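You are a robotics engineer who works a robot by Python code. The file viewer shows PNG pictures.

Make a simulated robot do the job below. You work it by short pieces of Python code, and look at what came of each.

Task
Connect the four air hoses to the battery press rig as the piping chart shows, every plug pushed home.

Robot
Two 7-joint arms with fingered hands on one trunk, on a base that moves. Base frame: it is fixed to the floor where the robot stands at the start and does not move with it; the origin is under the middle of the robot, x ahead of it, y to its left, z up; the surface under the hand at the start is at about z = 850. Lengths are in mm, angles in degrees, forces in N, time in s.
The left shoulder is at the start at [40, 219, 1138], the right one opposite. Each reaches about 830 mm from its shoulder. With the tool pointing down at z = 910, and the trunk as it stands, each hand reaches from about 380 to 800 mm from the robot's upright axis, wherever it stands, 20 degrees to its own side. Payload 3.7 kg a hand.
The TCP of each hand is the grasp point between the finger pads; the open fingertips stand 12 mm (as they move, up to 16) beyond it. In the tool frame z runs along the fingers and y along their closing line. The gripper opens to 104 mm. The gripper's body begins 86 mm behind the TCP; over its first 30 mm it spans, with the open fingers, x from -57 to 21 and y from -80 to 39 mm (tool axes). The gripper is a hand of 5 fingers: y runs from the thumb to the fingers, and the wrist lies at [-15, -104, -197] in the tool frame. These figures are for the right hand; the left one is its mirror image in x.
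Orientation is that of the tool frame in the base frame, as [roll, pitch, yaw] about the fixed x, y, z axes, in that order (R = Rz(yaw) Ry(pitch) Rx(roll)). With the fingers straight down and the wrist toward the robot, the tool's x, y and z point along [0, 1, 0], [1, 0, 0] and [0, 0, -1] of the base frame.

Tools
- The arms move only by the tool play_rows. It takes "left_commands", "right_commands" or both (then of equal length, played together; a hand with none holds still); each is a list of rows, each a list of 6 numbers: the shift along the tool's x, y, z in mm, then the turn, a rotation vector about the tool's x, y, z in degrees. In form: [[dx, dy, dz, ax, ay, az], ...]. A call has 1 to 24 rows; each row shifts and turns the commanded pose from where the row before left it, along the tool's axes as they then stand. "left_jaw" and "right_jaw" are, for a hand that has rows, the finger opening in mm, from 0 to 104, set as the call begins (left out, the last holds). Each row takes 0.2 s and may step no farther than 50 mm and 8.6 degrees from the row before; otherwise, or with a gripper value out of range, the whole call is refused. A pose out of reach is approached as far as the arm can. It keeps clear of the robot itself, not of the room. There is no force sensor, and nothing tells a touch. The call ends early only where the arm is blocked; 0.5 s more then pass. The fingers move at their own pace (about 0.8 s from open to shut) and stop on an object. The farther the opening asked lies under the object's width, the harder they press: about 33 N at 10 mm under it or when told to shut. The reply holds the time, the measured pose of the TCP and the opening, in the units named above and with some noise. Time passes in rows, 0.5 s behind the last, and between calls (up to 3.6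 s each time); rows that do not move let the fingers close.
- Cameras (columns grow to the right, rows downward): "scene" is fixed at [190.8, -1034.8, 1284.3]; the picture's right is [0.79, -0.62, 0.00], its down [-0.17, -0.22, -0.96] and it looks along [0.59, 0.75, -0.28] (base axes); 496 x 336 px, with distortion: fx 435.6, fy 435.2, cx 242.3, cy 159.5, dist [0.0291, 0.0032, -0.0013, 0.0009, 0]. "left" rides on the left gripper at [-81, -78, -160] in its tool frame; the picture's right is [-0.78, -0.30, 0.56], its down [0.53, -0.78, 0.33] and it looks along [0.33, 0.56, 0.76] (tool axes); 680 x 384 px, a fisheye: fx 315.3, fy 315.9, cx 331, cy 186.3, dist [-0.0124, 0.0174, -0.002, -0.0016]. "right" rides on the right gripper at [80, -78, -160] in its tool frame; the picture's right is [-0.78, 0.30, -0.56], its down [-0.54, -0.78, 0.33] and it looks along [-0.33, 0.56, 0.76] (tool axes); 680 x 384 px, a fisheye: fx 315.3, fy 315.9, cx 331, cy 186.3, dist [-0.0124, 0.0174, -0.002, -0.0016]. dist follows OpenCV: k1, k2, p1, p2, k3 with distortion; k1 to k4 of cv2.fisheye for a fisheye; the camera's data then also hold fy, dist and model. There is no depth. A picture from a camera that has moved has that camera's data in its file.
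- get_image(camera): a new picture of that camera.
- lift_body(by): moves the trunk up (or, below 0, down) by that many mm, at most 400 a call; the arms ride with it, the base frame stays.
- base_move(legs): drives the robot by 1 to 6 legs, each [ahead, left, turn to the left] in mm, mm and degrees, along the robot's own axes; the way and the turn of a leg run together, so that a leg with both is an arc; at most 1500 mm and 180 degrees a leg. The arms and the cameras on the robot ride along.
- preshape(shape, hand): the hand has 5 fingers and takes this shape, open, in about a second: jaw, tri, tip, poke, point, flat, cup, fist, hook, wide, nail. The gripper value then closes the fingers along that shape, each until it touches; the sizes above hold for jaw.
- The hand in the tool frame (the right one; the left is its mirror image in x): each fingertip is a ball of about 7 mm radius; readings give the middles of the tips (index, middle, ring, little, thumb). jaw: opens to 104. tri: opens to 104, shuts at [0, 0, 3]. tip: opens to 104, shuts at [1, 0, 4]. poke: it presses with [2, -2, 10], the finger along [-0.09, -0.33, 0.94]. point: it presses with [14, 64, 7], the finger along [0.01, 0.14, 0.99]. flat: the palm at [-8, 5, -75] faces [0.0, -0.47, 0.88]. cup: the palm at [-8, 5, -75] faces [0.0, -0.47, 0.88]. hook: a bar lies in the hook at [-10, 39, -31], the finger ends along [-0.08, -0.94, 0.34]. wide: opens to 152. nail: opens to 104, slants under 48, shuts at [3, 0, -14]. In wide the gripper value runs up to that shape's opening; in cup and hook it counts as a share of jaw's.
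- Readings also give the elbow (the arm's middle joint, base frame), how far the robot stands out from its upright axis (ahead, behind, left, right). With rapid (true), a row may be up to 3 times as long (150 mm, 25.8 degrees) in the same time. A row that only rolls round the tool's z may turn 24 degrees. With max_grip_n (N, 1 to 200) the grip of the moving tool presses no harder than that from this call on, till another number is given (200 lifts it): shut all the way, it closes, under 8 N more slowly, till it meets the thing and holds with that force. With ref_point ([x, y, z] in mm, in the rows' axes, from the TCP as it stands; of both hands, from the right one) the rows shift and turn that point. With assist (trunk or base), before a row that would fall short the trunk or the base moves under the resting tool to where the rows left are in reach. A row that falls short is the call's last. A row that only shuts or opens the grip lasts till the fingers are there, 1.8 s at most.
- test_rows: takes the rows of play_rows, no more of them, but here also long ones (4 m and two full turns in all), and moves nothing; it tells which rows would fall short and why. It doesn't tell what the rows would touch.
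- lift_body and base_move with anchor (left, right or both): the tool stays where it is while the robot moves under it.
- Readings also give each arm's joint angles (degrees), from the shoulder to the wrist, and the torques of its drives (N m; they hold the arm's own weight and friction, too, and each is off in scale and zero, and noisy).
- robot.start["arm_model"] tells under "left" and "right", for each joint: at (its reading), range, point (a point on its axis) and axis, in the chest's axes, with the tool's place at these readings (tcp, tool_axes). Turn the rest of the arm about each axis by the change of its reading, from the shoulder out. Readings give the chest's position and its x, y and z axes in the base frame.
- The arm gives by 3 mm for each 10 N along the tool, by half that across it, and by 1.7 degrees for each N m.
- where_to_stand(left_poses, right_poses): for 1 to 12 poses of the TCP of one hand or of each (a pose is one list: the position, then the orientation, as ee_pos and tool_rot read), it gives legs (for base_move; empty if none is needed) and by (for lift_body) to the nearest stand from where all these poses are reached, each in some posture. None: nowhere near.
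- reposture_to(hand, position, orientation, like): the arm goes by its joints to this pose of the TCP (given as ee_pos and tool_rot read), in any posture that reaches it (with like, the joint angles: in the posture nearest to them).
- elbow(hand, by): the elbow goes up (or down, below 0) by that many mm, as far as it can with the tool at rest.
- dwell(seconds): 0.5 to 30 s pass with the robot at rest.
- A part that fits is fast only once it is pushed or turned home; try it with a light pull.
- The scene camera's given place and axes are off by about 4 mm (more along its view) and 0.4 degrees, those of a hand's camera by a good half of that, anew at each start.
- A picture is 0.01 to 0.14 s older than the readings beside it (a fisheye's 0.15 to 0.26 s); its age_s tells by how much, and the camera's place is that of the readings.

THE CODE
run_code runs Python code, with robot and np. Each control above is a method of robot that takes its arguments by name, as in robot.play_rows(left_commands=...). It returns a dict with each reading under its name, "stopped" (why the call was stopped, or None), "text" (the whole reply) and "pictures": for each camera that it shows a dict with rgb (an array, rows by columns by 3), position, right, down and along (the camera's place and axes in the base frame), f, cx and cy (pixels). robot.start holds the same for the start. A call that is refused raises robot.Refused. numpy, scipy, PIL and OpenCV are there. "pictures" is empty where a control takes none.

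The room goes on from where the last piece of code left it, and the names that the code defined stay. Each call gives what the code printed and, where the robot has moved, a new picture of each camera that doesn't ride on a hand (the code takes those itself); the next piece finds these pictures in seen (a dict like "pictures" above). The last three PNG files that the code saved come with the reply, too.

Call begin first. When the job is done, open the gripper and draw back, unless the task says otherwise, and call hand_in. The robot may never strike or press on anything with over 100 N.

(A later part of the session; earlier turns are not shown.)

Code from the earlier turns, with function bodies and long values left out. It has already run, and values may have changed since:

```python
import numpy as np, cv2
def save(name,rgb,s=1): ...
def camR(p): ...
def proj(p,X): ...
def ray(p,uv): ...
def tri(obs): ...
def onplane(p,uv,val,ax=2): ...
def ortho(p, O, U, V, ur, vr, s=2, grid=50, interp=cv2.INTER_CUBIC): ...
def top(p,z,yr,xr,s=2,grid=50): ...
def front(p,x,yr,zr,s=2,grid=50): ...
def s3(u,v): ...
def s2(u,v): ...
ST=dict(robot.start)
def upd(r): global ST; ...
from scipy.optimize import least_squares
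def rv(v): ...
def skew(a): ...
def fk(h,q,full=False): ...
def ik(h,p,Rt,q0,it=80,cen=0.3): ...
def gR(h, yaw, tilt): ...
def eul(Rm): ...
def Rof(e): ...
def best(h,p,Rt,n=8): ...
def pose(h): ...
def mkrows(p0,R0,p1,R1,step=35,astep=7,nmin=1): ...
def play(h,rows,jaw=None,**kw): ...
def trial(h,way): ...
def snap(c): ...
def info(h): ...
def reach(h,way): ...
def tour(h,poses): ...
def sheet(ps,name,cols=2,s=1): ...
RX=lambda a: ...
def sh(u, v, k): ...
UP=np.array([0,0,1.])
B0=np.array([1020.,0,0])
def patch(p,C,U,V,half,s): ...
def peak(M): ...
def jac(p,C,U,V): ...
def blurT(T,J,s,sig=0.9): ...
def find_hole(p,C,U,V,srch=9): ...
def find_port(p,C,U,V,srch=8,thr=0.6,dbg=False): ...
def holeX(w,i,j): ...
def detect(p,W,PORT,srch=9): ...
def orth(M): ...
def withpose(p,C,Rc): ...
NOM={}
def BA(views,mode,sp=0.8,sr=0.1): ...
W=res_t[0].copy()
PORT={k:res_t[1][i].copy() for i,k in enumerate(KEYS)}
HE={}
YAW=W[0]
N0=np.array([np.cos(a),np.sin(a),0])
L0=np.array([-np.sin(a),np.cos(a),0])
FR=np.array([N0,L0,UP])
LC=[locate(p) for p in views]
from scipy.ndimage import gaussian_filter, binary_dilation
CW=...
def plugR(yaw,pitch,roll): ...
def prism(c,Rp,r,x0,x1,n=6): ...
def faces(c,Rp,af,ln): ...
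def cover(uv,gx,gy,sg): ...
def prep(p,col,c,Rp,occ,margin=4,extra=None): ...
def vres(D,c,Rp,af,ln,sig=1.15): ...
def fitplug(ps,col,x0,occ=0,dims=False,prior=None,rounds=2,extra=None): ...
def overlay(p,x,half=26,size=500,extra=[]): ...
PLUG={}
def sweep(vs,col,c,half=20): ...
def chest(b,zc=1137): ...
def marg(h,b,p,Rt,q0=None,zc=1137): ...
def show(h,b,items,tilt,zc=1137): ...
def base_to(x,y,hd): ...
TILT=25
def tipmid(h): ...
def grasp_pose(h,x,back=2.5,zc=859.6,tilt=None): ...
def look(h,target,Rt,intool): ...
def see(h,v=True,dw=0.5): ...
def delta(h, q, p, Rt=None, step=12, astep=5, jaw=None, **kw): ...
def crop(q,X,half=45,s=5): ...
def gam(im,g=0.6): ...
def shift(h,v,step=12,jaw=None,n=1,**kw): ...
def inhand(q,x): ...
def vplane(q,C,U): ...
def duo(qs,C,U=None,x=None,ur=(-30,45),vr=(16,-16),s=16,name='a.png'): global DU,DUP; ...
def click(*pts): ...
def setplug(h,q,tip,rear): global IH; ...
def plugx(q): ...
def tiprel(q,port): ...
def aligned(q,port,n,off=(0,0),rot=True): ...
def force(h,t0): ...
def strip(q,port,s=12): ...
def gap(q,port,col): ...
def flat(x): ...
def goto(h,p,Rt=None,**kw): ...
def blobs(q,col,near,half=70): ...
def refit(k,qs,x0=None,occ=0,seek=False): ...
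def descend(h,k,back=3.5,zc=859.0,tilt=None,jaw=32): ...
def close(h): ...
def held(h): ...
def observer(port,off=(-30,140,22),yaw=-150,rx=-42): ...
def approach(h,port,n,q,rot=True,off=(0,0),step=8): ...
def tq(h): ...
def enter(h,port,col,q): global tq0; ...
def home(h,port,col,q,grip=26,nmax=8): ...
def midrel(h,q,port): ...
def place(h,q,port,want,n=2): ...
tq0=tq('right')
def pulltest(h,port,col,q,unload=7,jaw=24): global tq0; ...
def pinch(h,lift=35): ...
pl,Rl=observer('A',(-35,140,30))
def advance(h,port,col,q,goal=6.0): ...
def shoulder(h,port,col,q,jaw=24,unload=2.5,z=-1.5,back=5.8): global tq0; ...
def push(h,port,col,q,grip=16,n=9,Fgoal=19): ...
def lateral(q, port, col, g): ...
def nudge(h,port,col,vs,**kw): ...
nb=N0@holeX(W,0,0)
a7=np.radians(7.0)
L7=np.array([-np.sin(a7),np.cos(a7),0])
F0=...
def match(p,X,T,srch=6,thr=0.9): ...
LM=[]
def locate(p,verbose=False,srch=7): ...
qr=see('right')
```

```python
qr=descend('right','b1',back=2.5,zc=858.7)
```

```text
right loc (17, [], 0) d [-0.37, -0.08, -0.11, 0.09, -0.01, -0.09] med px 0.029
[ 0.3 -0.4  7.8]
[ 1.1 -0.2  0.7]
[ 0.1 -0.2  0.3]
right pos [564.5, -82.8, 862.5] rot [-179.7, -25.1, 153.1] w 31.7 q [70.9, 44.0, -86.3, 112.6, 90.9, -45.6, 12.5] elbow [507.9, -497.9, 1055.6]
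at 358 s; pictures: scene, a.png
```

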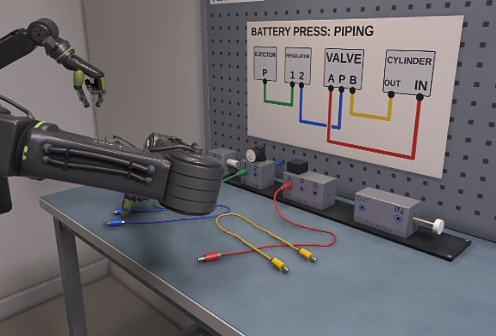

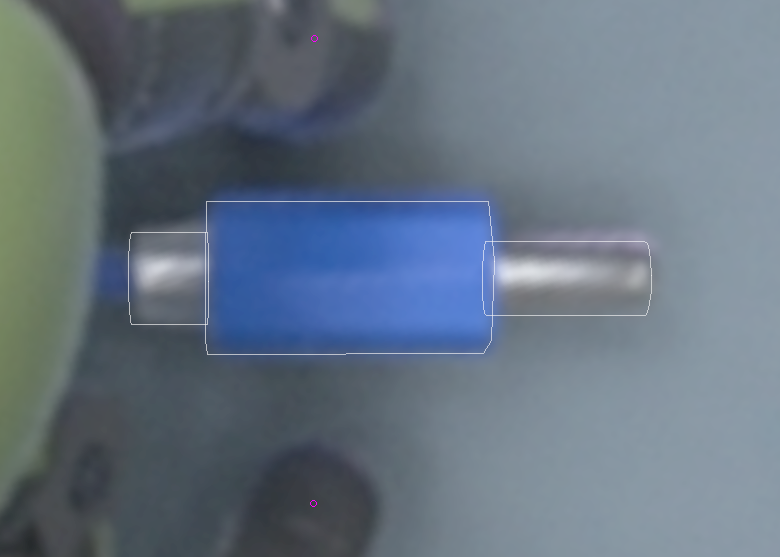

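```python
pinch('right')
way=[([590,-110,945],gR('right',135,TILT)),([680,-150,975],gR('right',100,TILT)),([770,-230,975],gR('right',60,TILT)),([835,-315,945],gR('right',20,TILT)),(PORT['P']-N0*65+[0,0,5],gR('right',YAW,TILT))]
print(reach('right',way))
for w in way:
    goto('right',*w,step=15); held('right')
info('right')
pl,Rl=observer('P',(-35,140,30)); print(pl,reach('left',[([720,0,990],Rl),(pl,Rl)]))
goto('left',[720,0,1000],Rl); goto('left',pl,Rl,step=20); info('left')
ql=see('left'); qr=see('right',dw=0); save('b.png',ql['rgb'],1.5)
duo([qr,ql],qr['tcp']+qr['R']@[0,-2,4])
```

```text
w 12.0 [1.4, 11.7, 4.1] [0.3, -14.6, 3.3]
w 11.4 [1.4, 11.7, 4.1] [0.3, -14.6, 3.3]
(True, 'every row is in reach')
w 11.4 [1.4, 11.7, 4.1] [0.3, -14.6, 3.3]
w 11.4 [1.4, 11.7, 4.1] [0.3, -14.6, 3.3]
w 11.4 [1.4, 11.7, 4.1] [0.3, -14.6, 3.3]
w 11.4 [1.4, 11.7, 4.1] [0.3, -14.6, 3.3]
w 11.5 [1.4, 11.7, 4.1] [1.2, -14.2, 2.8]
right pos [865.2, -329.5, 906.0] rot [179.9, -24.9, 6.8] w 11.5 q [79.9, 33.0, -84.1, 75.5, 38.7, -97.0, 137.7] elbow [545.8, -444.7, 1089.0]
[ 833.  -194.2  929.1] (True, 'every row is in reach')
left pos [830.3, -194.7, 927.7] rot [138.1, 0.2, 29.8] w 14.4 q [60.5, 4.5, -58.0, 57.4, 104.7, -28.8, -56.1] elbow [492.6, 153.6, 991.1]
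left loc (5, ['P', 'B'], 8) d [-0.14, 0.29, 1.08, -0.0, 0.06, -0.12] med px 0.039
right loc (12, ['P', 'B'], 0) d [0.66, -0.64, 1.49, -0.12, 0.09, -0.0] med px 0.016
at 376 s; pictures: scene, b.png, a.png
```

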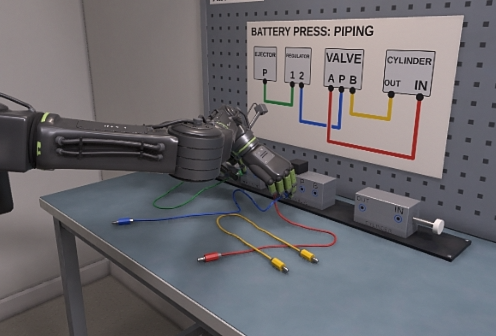

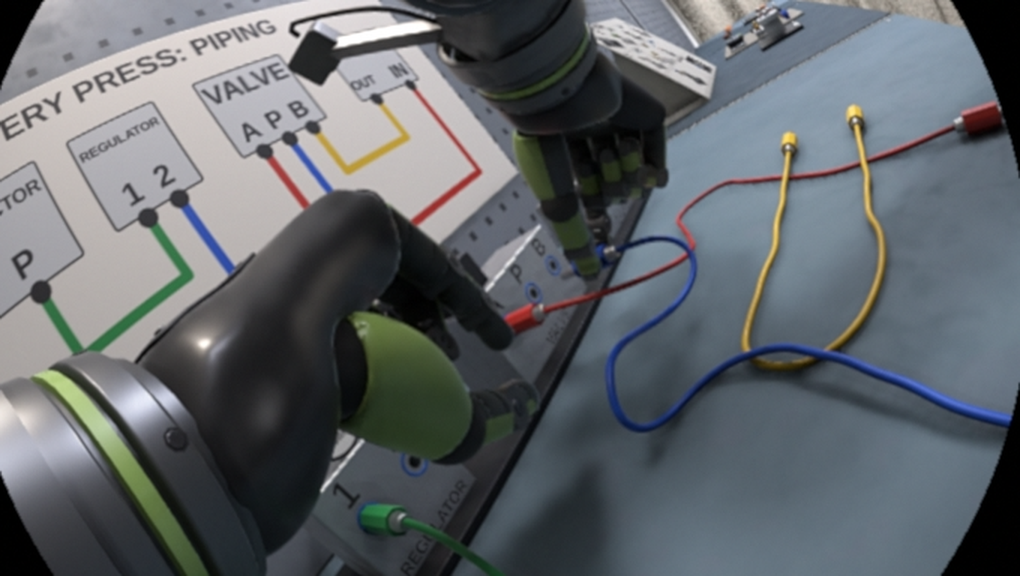

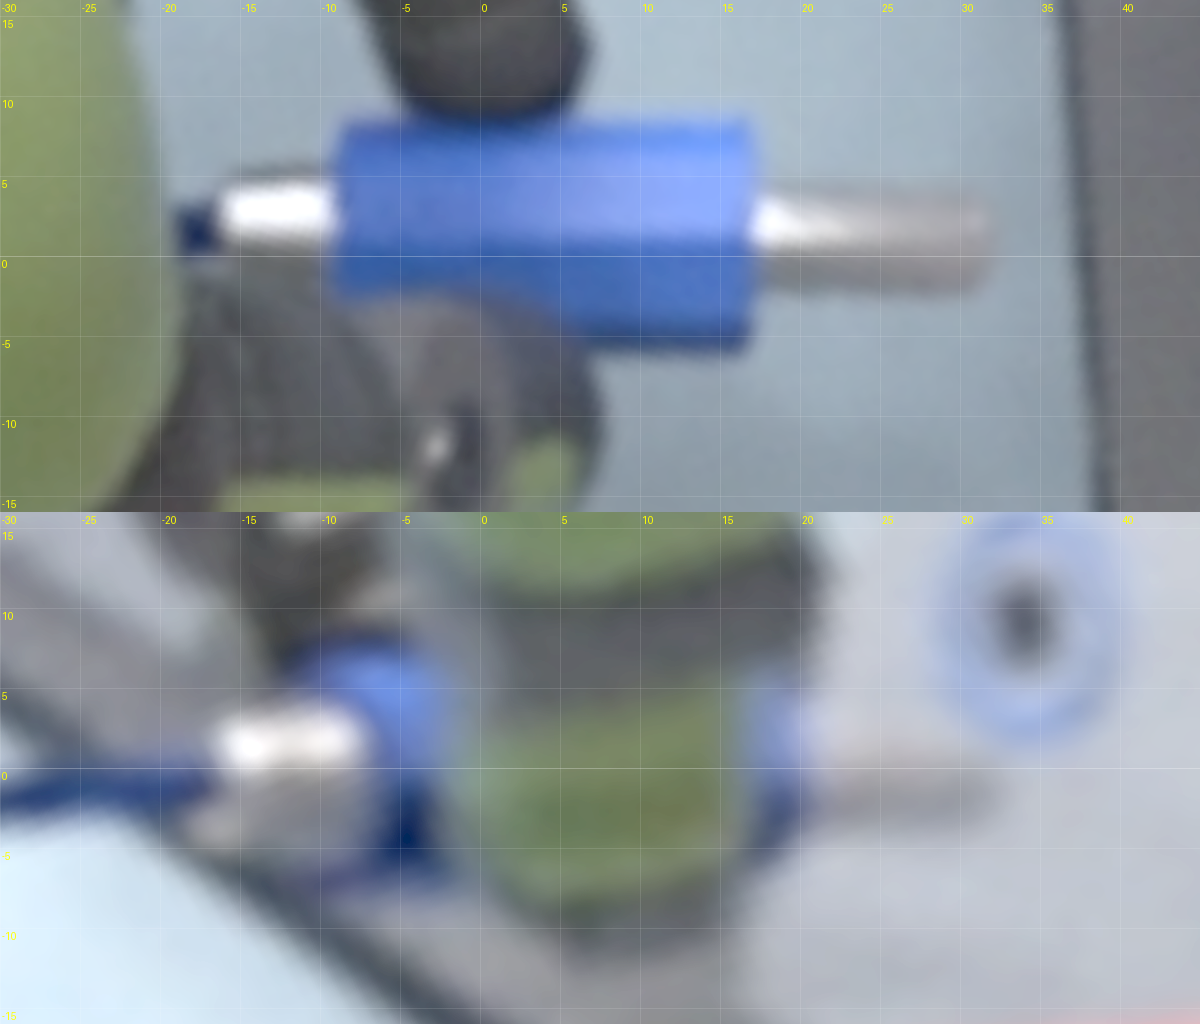

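```python
info('right'); held('right')
tip,e1=click((992,242),(975,772)); rear,e2=click((340,236),(350,768)); print(e1,e2)
setplug('right',qr,tip,rear)
qr=see('right')
qr=approach('right','P',-12,qr); qr=approach('right','P',-7,qr); info('right')
ql=see('left',dw=0)
duo([qr,ql],PORT['P']-N0*30,x=plugx(qr))
```

```text
right pos [866.0, -332.3, 904.2] rot [179.8, -25.0, 6.9] w 10.1 q [79.8, 33.2, -84.1, 75.9, 38.6, -97.1, 137.8] elbow [544.3, -445.1, 1091.1]
w 10.1 [1.4, 11.7, 4.1] [-0.2, -14.5, 2.6]
[[0.1, -0.0], [-0.1, 0.1]] [[-1.0, 0.3], [0.4, -0.5]]
len 40.4 yaw-rel -0.6 pitch -1.1 in hand [28.79, -0.49, 18.21] [0.899, 0.015, 0.438]
right loc (12, ['P', 'B'], 0) d [0.69, -0.98, 1.28, -0.1, 0.07, -0.02] med px 0.015
tip [-11.33, 1.98, 0.6]
tip [-7.29, -0.23, 0.29]
right pos [887.7, -329.4, 904.0] rot [-179.9, -26.0, 7.2] w 10.0 q [79.7, 30.4, -83.7, 69.5, 37.4, -93.3, 135.9] elbow [550.2, -430.0, 1091.1]
left loc (3, ['P'], 8) d [-0.11, 0.1, 1.13, 0.02, 0.06, -0.08] med px 0.061
at 380 s; pictures: scene, a.png
```

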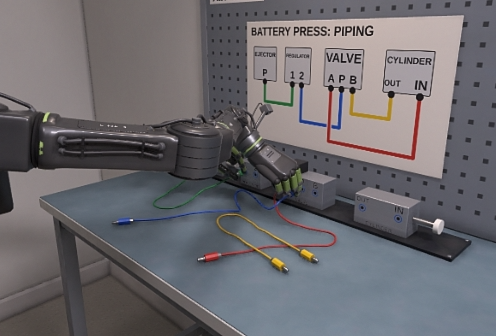

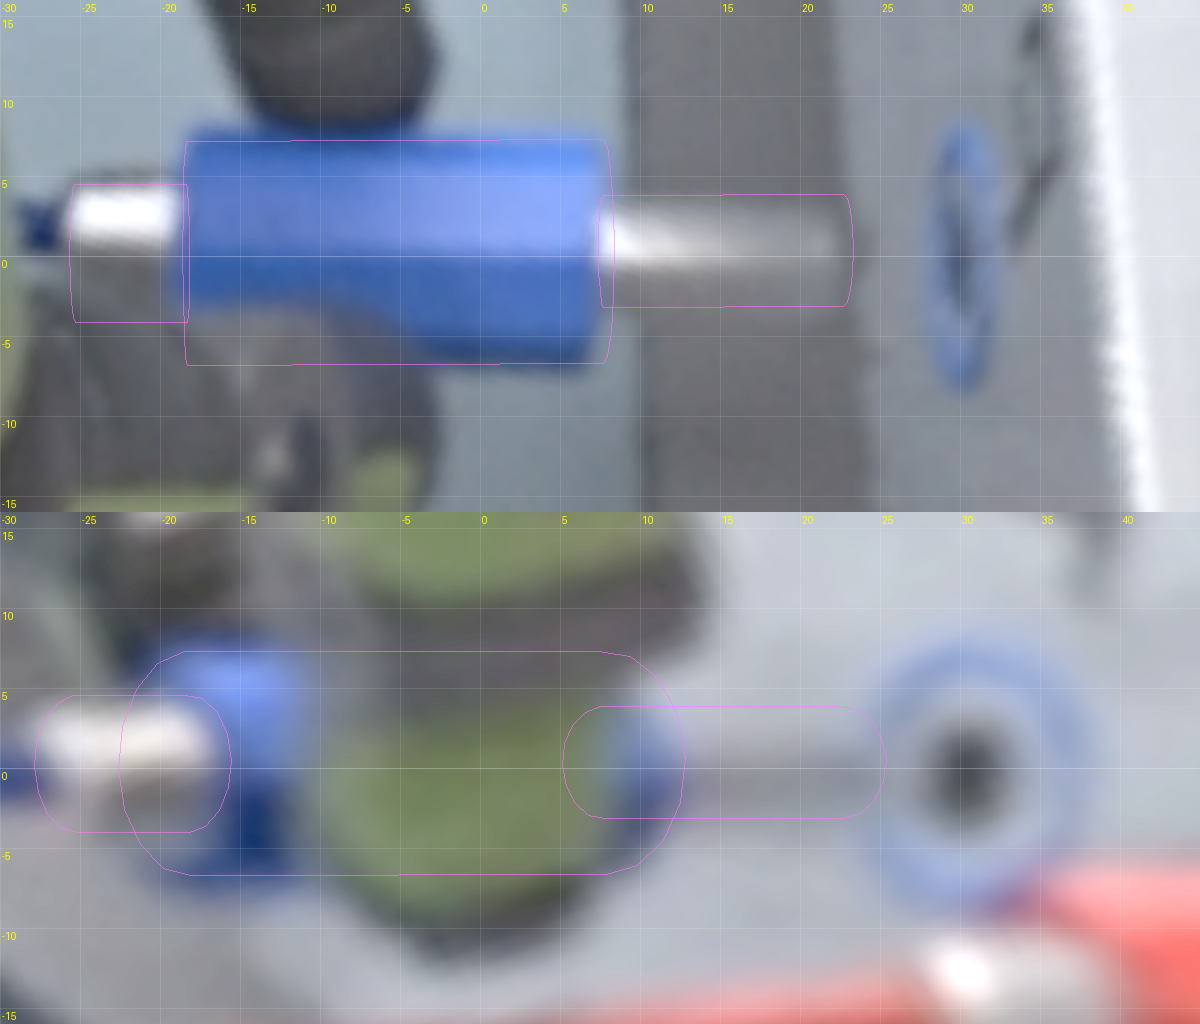

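```python
_gap=gap
def rearedge(q,port,col):
    C=PORT[port]; V=vplane(q,C,N0); u=np.arange(-50,4,.25); v=np.arange(0.5,6.1,.5)
    m=proj(q,C+u[None,:,None]*N0+v[:,None,None]*V).astype(np.float32)
    im=cv2.remap(q['rgb'].astype(np.float32),m[...,0],m[...,1],cv2.INTER_CUBIC)
    c=(im@CW[col]).mean(0); g=np.gradient(gaussian_filter(c,2)); g[u>-23]=0
    return -u[np.argmax(g)]
def gap(q,port,col):
    g=_gap(q,port,col)
    if col=='blue':
        r=rearedge(q,port,col)-26; print('   front',g,'rear',r)
        if g<4 and r>g and r<6: g=r
    return g
tip,e1=click((845,258),(845,762)); rear,e2=click((180,246),(190,765)); print(e1,e2)
setplug('right',qr,tip,rear)
qr=approach('right','P',-5,qr)
qr=enter('right','P','blue',qr)
if gap(qr,'P','blue')<11.5: qr=advance('right','P','blue',qr)
```

```text
[[0.2, -0.1], [-0.1, 0.1]] [[-0.6, 0.2], [0.2, -0.3]]
len 41.1 yaw-rel 0.7 pitch 0.2 in hand [28.81, -0.97, 18.05] [0.9, -0.001, 0.435]
tip [-4.61, -0.01, -0.38]
tip [-2.76, -0.17, -0.99]
tip [-1.53, 0.16, 0.71]
   front 11.75 rear 12.25
tip [3.06, 0.01, 0.88] F [1.0, -0.2, -0.4] gap 11.75 w 10.4 [1.4, 11.7, 4.1] [0.7, -13.4, 3.3]
   front 10.25 rear 10.5
tip [6.49, -1.16, -0.65] F [4.8, 0.0, -0.9] gap 10.25 w 10.5 [1.4, 11.7, 4.1] [-1.1, -11.8, 1.4]
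   front 10.25 rear 10.5
   front 10.25 rear 10.5
   front 10.25 rear 10.5
tip [7.89, -1.41, -0.91] F [9.2, 1.0, -0.5] gap 10.25 w 10.0 [1.4, 11.7, 4.1] [-1.1, -11.8, 1.4]
   front 6.25 rear 6.5
tip [11.76, 0.11, -0.4] F [12.5, 1.1, -0.6] gap 6.25 w 10.5 [1.4, 11.7, 4.1] [-0.7, -11.1, 1.8]
   front 5.25 rear 5.75
tip [14.11, 0.32, -0.02] F [15.4, 0.1, -1.3] gap 5.25 w 10.5 [1.4, 11.7, 4.1] [-1.8, -11.1, 2.4]
halt
at 388 s; pictures: scene, a.png, b.png
```

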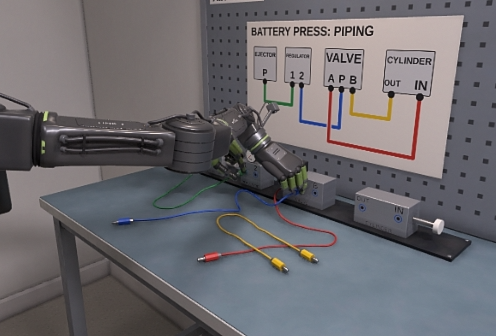

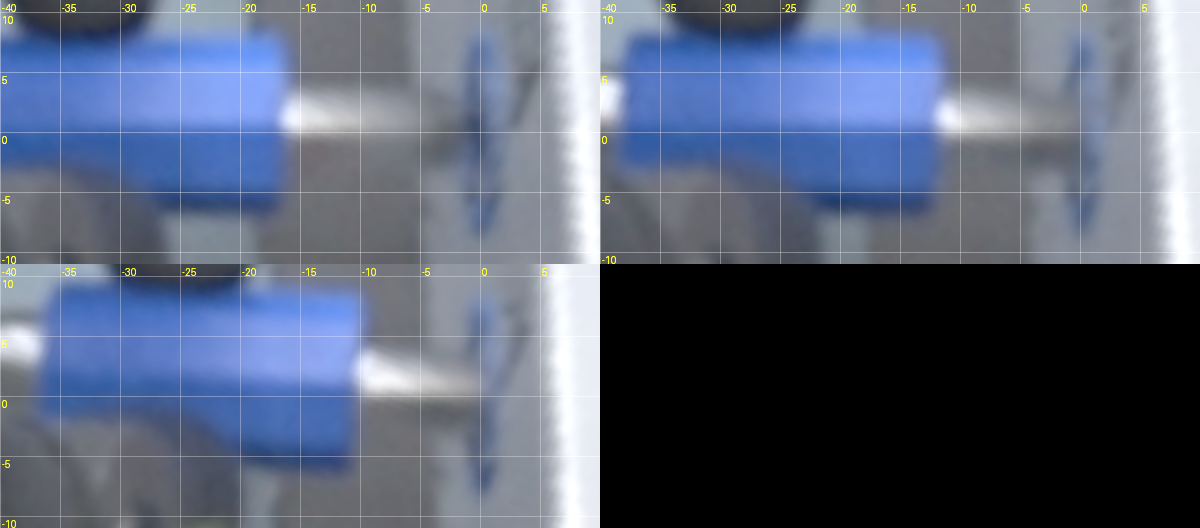

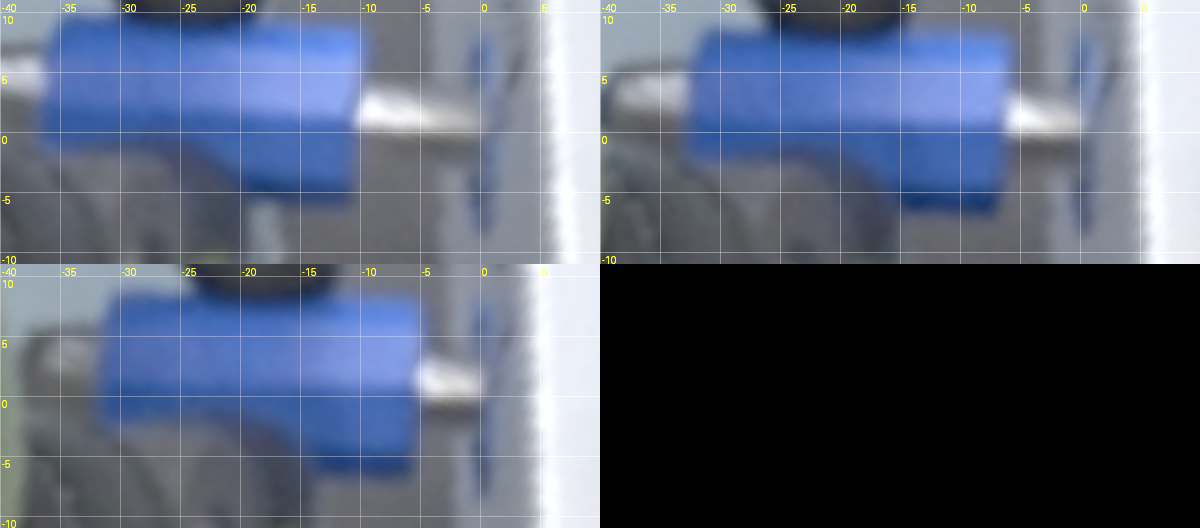

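```python
def push(h,port,col,q,grip=16,n=7,Fgoal=19,first=True):
    sg=1 if h=='right' else -1
    ims=[]; done=0; m0=midrel(h,q,port); g0=gap(q,port,col); tot=np.zeros(3); F=[0,0,0] if first else force(h,tq0)
    for i in range(n):
        if i==0 and first: v=np.array([5,1.3*sg,-0.2])
        else:
            d=np.clip((Fgoal-F[0])*0.3,0,3)
            v=np.array([d if not done else 1.3,np.clip(0.5*(0.19*max(F[0],Fgoal)*sg-F[1]),-1,1) if not done else 0,np.clip(0.3*(-0.04*F[0]-F[2]),-.6,.6)])
        tot+=v
        shift(h,FR.T@v,step=2.5,max_grip_n=grip); q=see(h,False,dw=0); F=force(h,tq0); g=gap(q,port,col); m=midrel(h,q,port)
        f=ST[h+'_fingertips']
        print('cmd',tot,'mid',m,'F',F,'gap',g,'lat',np.array(lateral(q,port,col,g)),'w',ST[h+'_grip_width'],f[0],f[4]); ims.append(strip(q,port))
        if done: break
        if g<0.6: done=1
        if F[0]>30 or abs(f[0][0]-f[4][0])>8 or abs(m[2]-m0[2])>3 or (m[0]-m0[0])-(g0-g)>6: print('halt'); break
    sheet(ims[-4:],'a.png',2); return q
qr=shoulder('right','P','blue',qr,unload=4,z=-1.4,back=5.3)
if gap(qr,'P','blue')<8: qr=push('right','P','blue',qr)
```

```text
front 4.75 rear 5.25
free gap 4.75
mid [-35.9  -0.5  -0.9]
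   front 4.0 rear 4.75
w 4.8 [1.6, 7.9, 4.5] [0.0, -12.1, 3.4] [-36.5  -0.9  -1.1] gap 4.0
   front 4.0 rear 4.75
   front 4.0 rear 4.75
   front 4.0 rear 4.5
cmd [ 5.   1.3 -0.2] mid [-35.3  -1.7  -1.6] F [12.0, 2.0, 0.1] gap 4.0 lat [1.  1.5] w 3.2 [1.2, 6.6, 4.3] [-1.3, -10.0, 2.1]
   front 4.0 rear 4.5
cmd [ 7.1  2.1 -0.4] mid [-34.8  -1.3  -1.8] F [15.4, 2.5, 0.4] gap 4.0 lat [1.  1.5] w 2.8 [1.2, 6.6, 4.3] [-1.3, -10.0, 2.1]
   front 3.75 rear 4.5
cmd [ 8.2  2.7 -0.7] mid [-34.2  -1.4  -1.9] F [16.8, 2.9, 0.1] gap 4.5 lat [1.1 1.6] w 2.8 [1.2, 6.6, 4.3] [-2.3, -10.7, 2.0]
   front 3.25 rear 4.0
cmd [ 8.8  3.  -0.9] mid [-33.7  -0.9  -2. ] F [18.3, 3.1, -0.5] gap 4.0 lat [0.9 1.4] w 2.8 [1.2, 6.6, 4.3] [-2.3, -10.7, 2.0]
   front 1.25 rear 1.75
cmd [ 9.   3.3 -1. ] mid [-31.4  -0.3  -3.2] F [12.4, 3.3, 0.4] gap 1.75 lat [0.5 0.8] w 2.8 [1.2, 6.6, 4.3] [-0.8, -9.7, 1.5]
   front -1.25 rear 0.25
cmd [11.   3.4 -1.2] mid [-30.   -0.4  -3.1] F [13.8, 2.7, 0.4] gap 0.25 lat [0.5 0.8] w 2.8 [1.2, 6.6, 4.3] [-0.8, -9.7, 1.5]
   front -1.25 rear 0.0
cmd [12.3  3.4 -1.5] mid [-29.6  -0.2  -3.1] F [17.4, 2.7, -1.2] gap 0.0 lat [0.4 0.8] w 2.8 [1.2, 6.6, 4.3] [-0.8, -9.7, 1.5]
at 401 s; pictures: scene, b.png, a.png
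```

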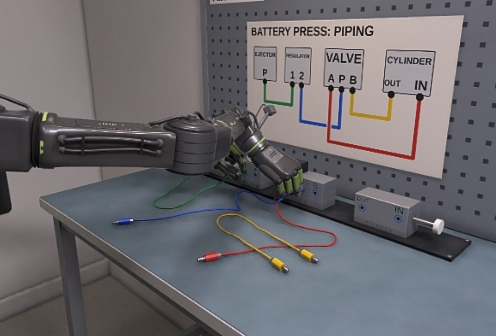

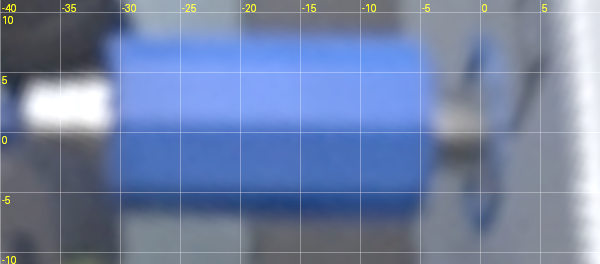

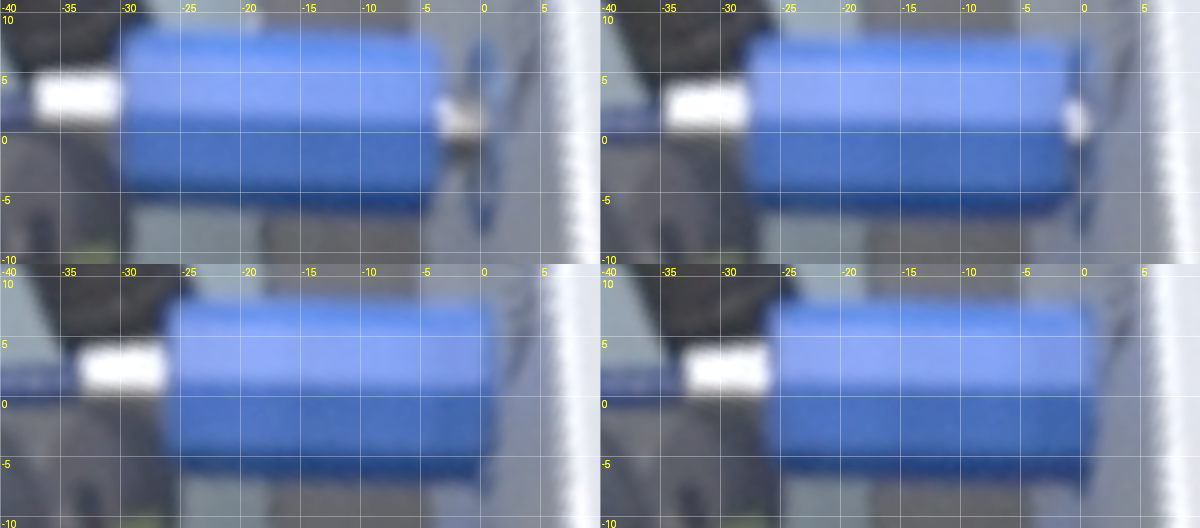

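```python
def finish(h,port,col,jaw=24):
    sg=1 if h=='right' else -1
    shift(h,N0*1.3,step=2); q=see(h,False); print('press',gap(q,port,col),force(h,tq0),midrel(h,q,port))
    shift(h,-N0*3.5-L0*2*sg+UP*1,step=3)
    return pulltest(h,port,col,q,unload=4,jaw=jaw)
qr=finish('right','P','blue')
goto('left',[720,30,1000],Rl); goto('left',[620,220,1080],gR('left',-110,0))
goto('right',[810,-300,1000],gR('right',45,20))
goto('right',[630,-200,980],gR('right',130,10)); info('right')
qr=see('right'); save('b.png',qr['rgb'],1.5); print(blobs(qr,'blue',PLUG['b2']))
```

```text
front -1.25 rear -0.25
press -0.25 [20.3, 2.4, -0.4] [-29.2  -0.3  -3.1]
mid [-15.1  -0.4  -1.2]
   front -0.5 rear 0.0
   front -0.75 rear 0.0
pull: gap 0.0 -> 0.0 F [-7.5, -0.5, 1.5] [-16.    0.3  -1.1] 8.8
   front -0.75 rear -0.25
final gap -0.25
right pos [631.6, -198.4, 980.4] rot [179.8, -10.0, 130.4] w 22.7 q [85.0, 61.0, -77.9, 123.0, 81.9, -60.8, 32.8] elbow [453.5, -564.3, 1130.9]
right loc (23, [], 10) d [-1.38, -0.47, -0.19, 0.1, -0.01, -0.04] med px 0.027
[(array([ 538.1, -138.4]), np.float64(156.96658894210287))]
at 425 s; pictures: scene, a.png, b.png
```

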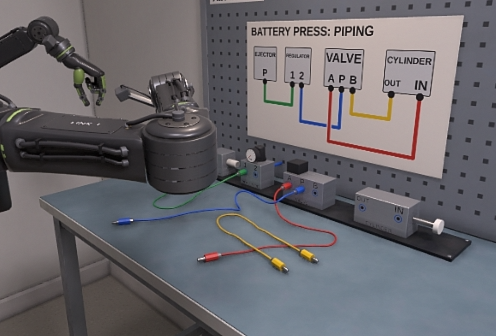

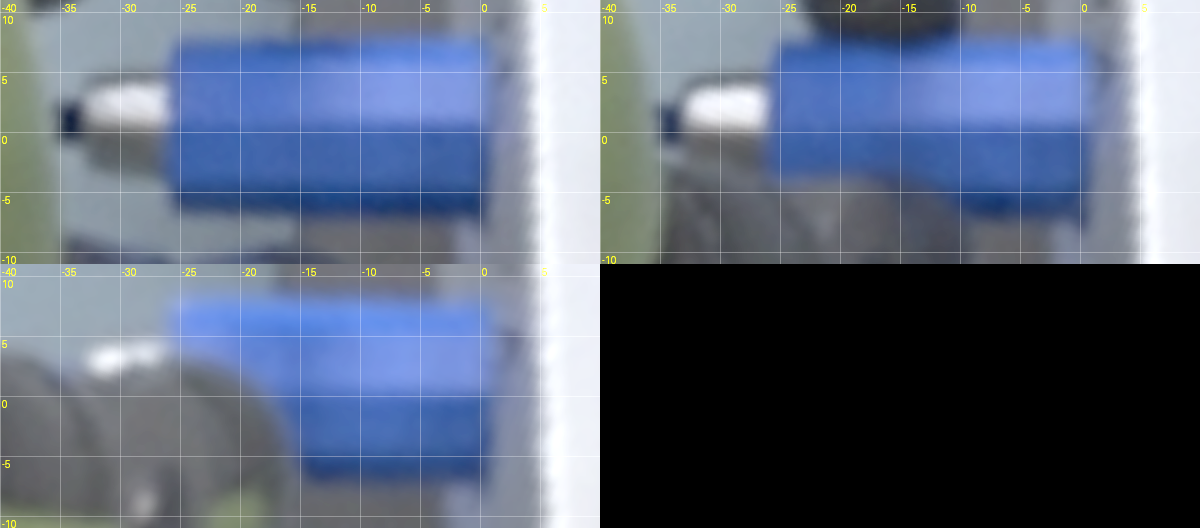

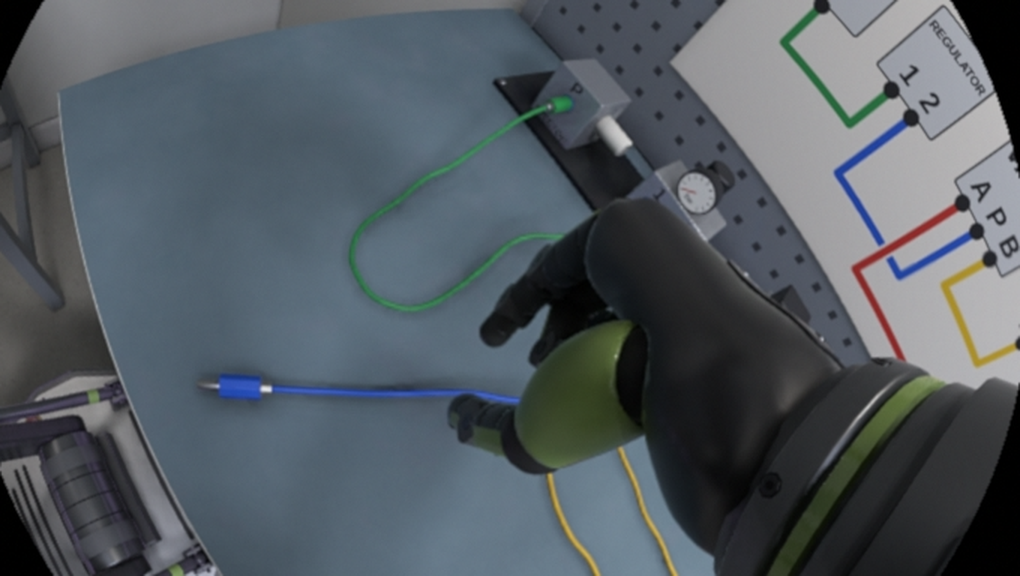

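```python
x=refit('b2',[qr],seek=True,x0=[538,-138,858,157,0,0])
qr=descend('right','b2',back=2.5,zc=858.7)
```

```text
blob [ 538.2 -138.5  858.3  157.     0.     0. ]
b2 [ 539.2 -138.6  858.3  156.3   -1.9   -0.5] 0.65
right loc (18, ['2'], 0) d [-1.16, 0.32, -0.71, 0.14, -0.03, -0.02] med px 0.033
[ 1.2 -0.4  7.4]
[0.7 0.8 1.6]
[ 0.9 -0.4 -0.1]
right pos [543.8, -140.6, 863.0] rot [-179.7, -24.6, 156.6] w 31.2 q [68.5, 54.0, -84.3, 117.5, 97.7, -47.9, 0.9] elbow [471.9, -539.8, 1064.0]
at 431 s; pictures: scene, a.png
```

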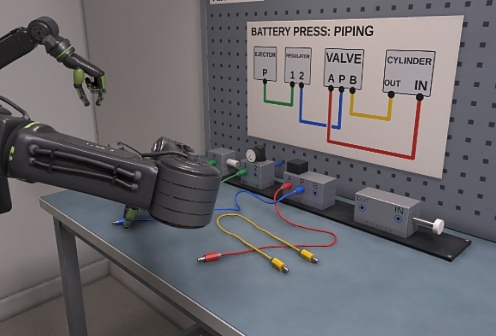

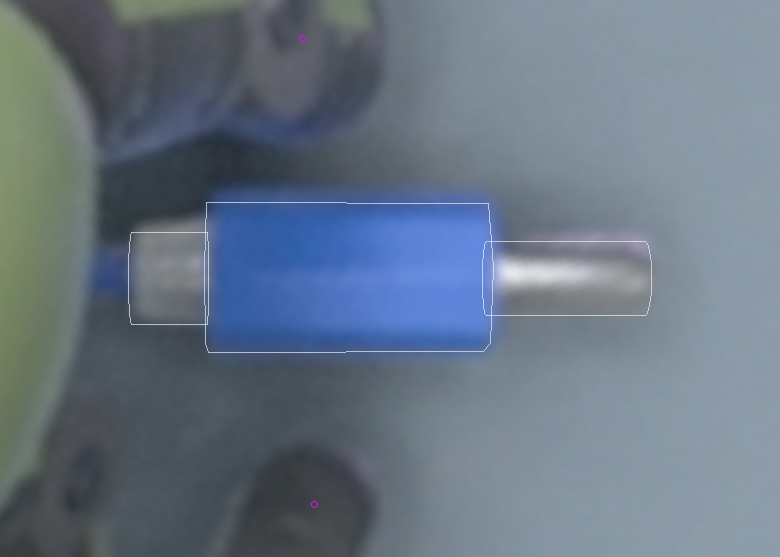

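```python
shift('right',plugR(PLUG['b2'][3],0,0)[:,0]*1.0)
pinch('right')
way=[([570,-100,935],gR('right',135,TILT)),([670,-70,955],gR('right',100,TILT)),([770,-120,950],gR('right',55,TILT)),([825,-165,930],gR('right',20,TILT)),(PORT['2']-N0*65+[0,0,5],gR('right',YAW,TILT))]
print(reach('right',way))
for w in way:
    goto('right',*w,step=15); held('right')
info('right')
pl,Rl=observer('2',(-35,140,30)); print(pl,reach('left',[([720,120,1000],Rl),(pl,Rl)]))
goto('left',[720,120,1000],Rl); goto('left',pl,Rl,step=20); info('left')
ql=see('left'); qr=see('right',dw=0); save('b.png',ql['rgb'],1.5)
duo([qr,ql],qr['tcp']+qr['R']@[0,-2,4])
```

```text
w 1.2 [0.8, 9.6, 5.9] [0.4, -15.6, 3.9]
Traceback (most recent call last):
  File "code77", line 3, in <module>
    pinch('right')
    ~~~~~^^^^^^^^^
  File "code55", line 3, in pinch
    play(h,[[0]*6]*3,jaw=0,max_grip_n=10); held(h)
                                           ~~~~^^^
  File "code43", line 4, in held
    if w<5 or abs(f[0][0]-f[4][0])>6: raise RuntimeError('grip doubtful')
                                      ^^^^^^^^^^^^^^^^^^^^^^^^^^^^^^^^^^^
RuntimeError: grip doubtful
at 432 s; pictures: scene
```

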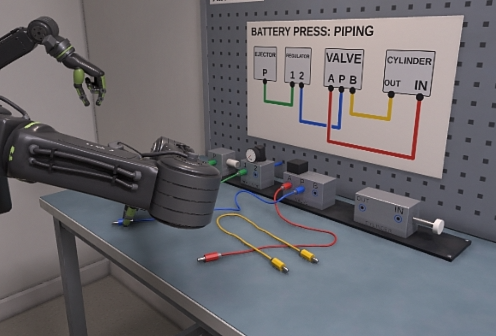

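```python
qr=see('right'); print(ST['right_grip_width'],ST['right_fingertips'])
sheet([gam(overlay(qr,PLUG['b2'],size=780))],'a.png',1)
```

```text
right loc (17, ['2'], 0) d [-1.09, -0.46, 0.11, 0.1, -0.03, -0.03] med px 0.033
6.3 [[1.6, 8.8, 5.3], [-9.0, -4.3, -50.9], [-23.9, -6.4, -59.5], [-36.0, -8.2, -65.6], [1.5, -14.9, 3.3]]
at 433 s; pictures: scene, a.png
```

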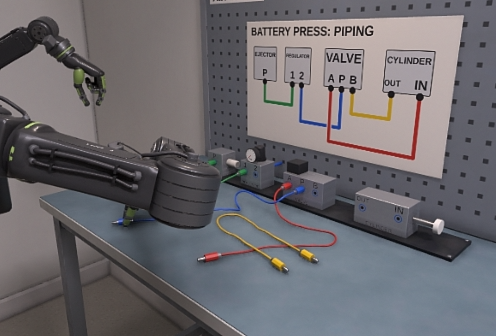

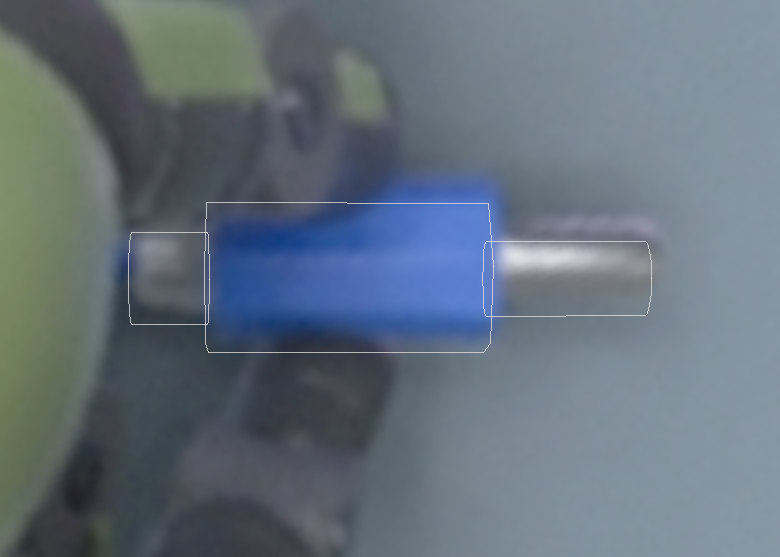

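```python
upd(robot.dwell(seconds=1.0)); held('right')
shift('right',[0,0,35],step=8,max_grip_n=12); held('right')
way=[([570,-100,935],gR('right',135,TILT)),([670,-70,955],gR('right',100,TILT)),([770,-120,950],gR('right',55,TILT)),([825,-165,930],gR('right',20,TILT)),(PORT['2']-N0*65+[0,0,5],gR('right',YAW,TILT))]
print(reach('right',way))
for w in way:
    goto('right',*w,step=15); held('right')
info('right')
pl,Rl=observer('2',(-35,140,30)); print(pl,reach('left',[([720,120,1000],Rl),(pl,Rl)]))
goto('left',[720,120,1000],Rl); goto('left',pl,Rl,step=20); info('left')
ql=see('left'); qr=see('right',dw=0); save('b.png',ql['rgb'],1.5)
duo([qr,ql],qr['tcp']+qr['R']@[0,-2,4])
```

```text
w 2.7 [1.6, 7.8, 5.5] [1.5, -14.9, 3.3]
Traceback (most recent call last):
  File "code79", line 2, in <module>
    upd(robot.dwell(seconds=1.0)); held('right')
                                   ~~~~^^^^^^^^^
  File "code43", line 4, in held
    if w<5 or abs(f[0][0]-f[4][0])>6: raise RuntimeError('grip doubtful')
                                      ^^^^^^^^^^^^^^^^^^^^^^^^^^^^^^^^^^^
RuntimeError: grip doubtful
at 434 s; pictures: scene
```

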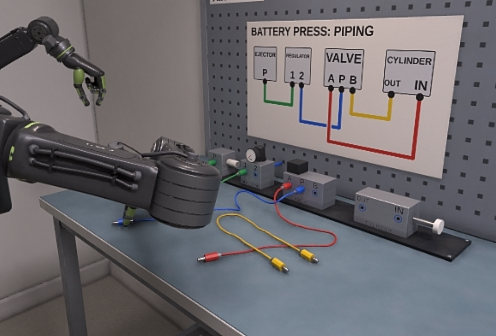

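```python
play('right',[[0]*6]*3,jaw=32); shift('right',[0,0,10],step=5)
qr=see('right'); x=refit('b2',[qr],occ=40,seek=True)
qr=descend('right','b2',back=2.5,zc=859.4)
im0=gam(overlay(qr,x,size=780))
play('right',[[0]*6]*3,jaw=0,max_grip_n=10); print(ST['right_grip_width'],ST['right_fingertips'][0],ST['right_fingertips'][4])
qr=see('right',False); print(ST['right_grip_width'],ST['right_fingertips'][0],ST['right_fingertips'][4])
sheet([im0,gam(overlay(qr,x,size=780))],'a.png',2)
```

```text
right loc (18, ['2'], 0) d [-1.53, -1.17, -0.26, 0.12, -0.05, -0.11] med px 0.032
blob [ 538.2 -140.1  858.3  153.8    0.    -0.5]
b2 [ 537.9 -138.6  855.8  156.2    3.7   -9.8] 1.74
right loc (18, ['2'], 0) d [-0.69, -0.73, -0.61, 0.06, -0.01, -0.1] med px 0.029
[ 0.1 -0.8  6.1]
[ 0.  -0.9  1.8]
[0.5 0.8 0.4]
right pos [542.6, -139.9, 863.8] rot [-179.6, -25.5, 156.1] w 30.8 q [69.1, 54.0, -84.9, 117.7, 98.1, -47.5, 1.7] elbow [471.2, -541.9, 1066.9]
6.7 [0.9, 9.7, 5.6] [-0.5, -14.3, 2.8]
7.8 [1.2, 9.8, 4.0] [-0.5, -14.3, 2.8]
at 444 s; pictures: scene, a.png
```

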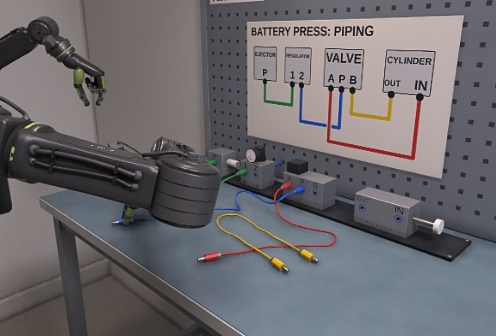

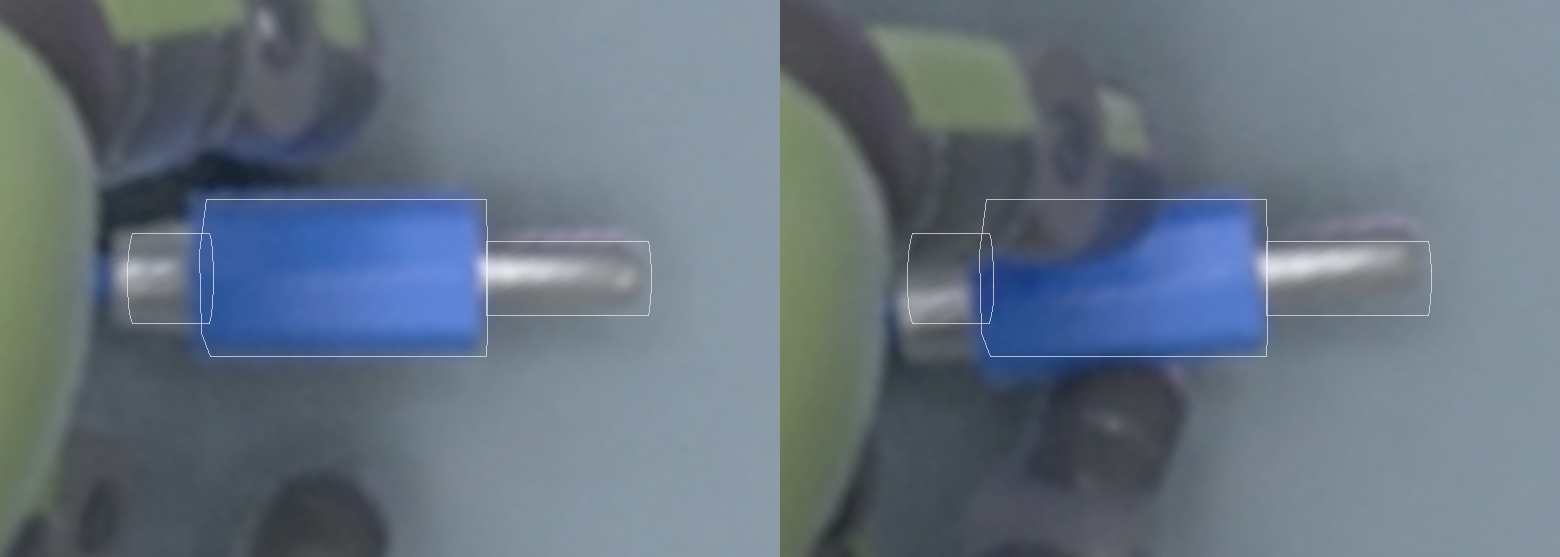

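```python
shift('right',[0,0,30],step=6,max_grip_n=11); print(ST['right_grip_width'],ST['right_fingertips'][0],ST['right_fingertips'][4])
qa=see('right',False); print(ST['right_grip_width'],ST['right_fingertips'][0],ST['right_fingertips'][4])
qb=see('right',False,dw=1.5); print(ST['right_grip_width'],ST['right_fingertips'][0],ST['right_fingertips'][4])
sheet([gam(crop(q,q['tcp'],50,6)) for q in (qa,qb)],'a.png',2)
```

```text
7.3 [1.9, 9.5, 4.6] [-0.5, -14.3, 2.8]
7.3 [1.9, 9.5, 4.6] [1.4, -13.7, 2.0]
7.3 [1.9, 9.5, 4.6] [2.1, -13.6, 3.1]
at 448 s; pictures: scene, a.png
```

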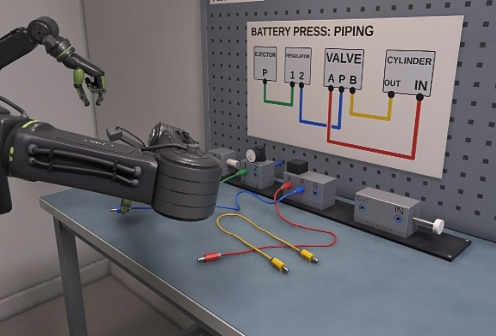

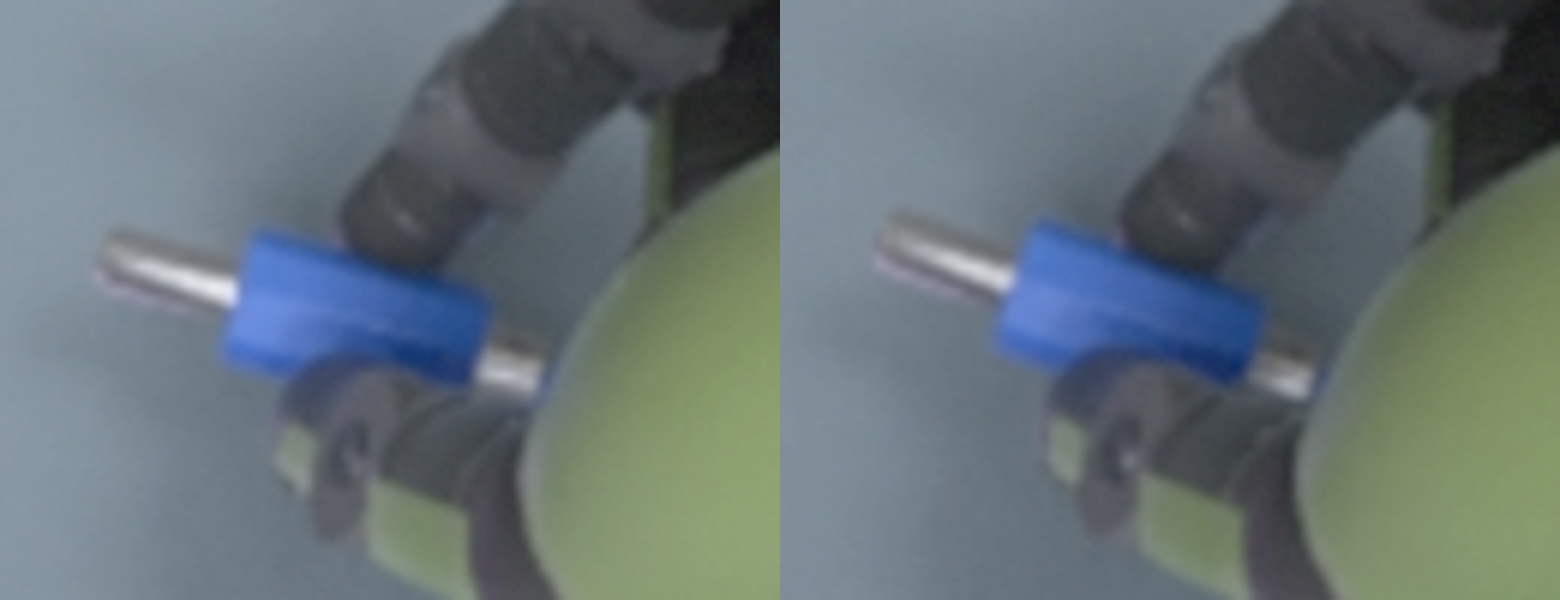

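```python
def held(h):
    f=ST[h+'_fingertips']; w=ST[h+'_grip_width']; print('w',w,f[0],f[4])
    if f[0][1]-f[4][1]<20.5 or abs(f[0][0]-f[4][0])>6: raise RuntimeError('grip doubtful')
way=[([570,-100,935],gR('right',135,TILT)),([670,-70,950],gR('right',100,TILT)),([770,-120,945],gR('right',55,TILT)),([825,-165,930],gR('right',20,TILT)),(PORT['2']-N0*65+[0,0,5],gR('right',YAW,TILT))]
print(reach('right',way))
for w in way:
    goto('right',*w,step=15,max_grip_n=10); held('right')
info('right')
pl,Rl=observer('2',(-35,140,30)); print(pl,reach('left',[([720,120,1000],Rl),(pl,Rl)]))
goto('left',[720,120,1000],Rl); goto('left',pl,Rl,step=20); info('left')
ql=see('left'); qr=see('right',dw=0); save('b.png',ql['rgb'],1.5)
duo([qr,ql],qr['tcp']+qr['R']@[0,-2,4])
```

```text
(True, 'every row is in reach')
w 7.3 [1.9, 9.5, 4.6] [0.9, -14.2, 3.2]
w 7.3 [1.9, 9.5, 4.6] [0.9, -14.2, 3.2]
w 8.3 [2.0, 8.4, 3.8] [0.9, -14.2, 3.2]
w 6.7 [2.0, 8.4, 3.8] [0.9, -14.2, 3.2]
w 6.7 [2.0, 8.4, 3.8] [0.9, -14.2, 3.2]
right pos [846.4, -172.2, 902.1] rot [-179.6, -25.4, 6.0] w 6.7 q [76.4, 10.4, -77.7, 65.1, 32.0, -107.6, 143.3] elbow [567.0, -324.2, 1066.4]
[815.  -35.3 928.9] (True, 'every row is in reach')
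left pos [813.8, -34.4, 928.5] rot [138.4, 0.1, 29.6] w 14.4 q [57.4, 25.7, -54.9, 68.9, 119.2, -37.6, -65.1] elbow [452.8, 269.6, 989.6]
left loc (8, ['2'], 7) d [-1.1, -0.63, 0.15, -0.06, 0.06, 0.02] med px 0.057
right loc (11, ['2'], 0) d [1.46, -0.34, 0.08, -0.06, 0.05, 0.04] med px 0.042
at 461 s; pictures: scene, b.png, a.png
```

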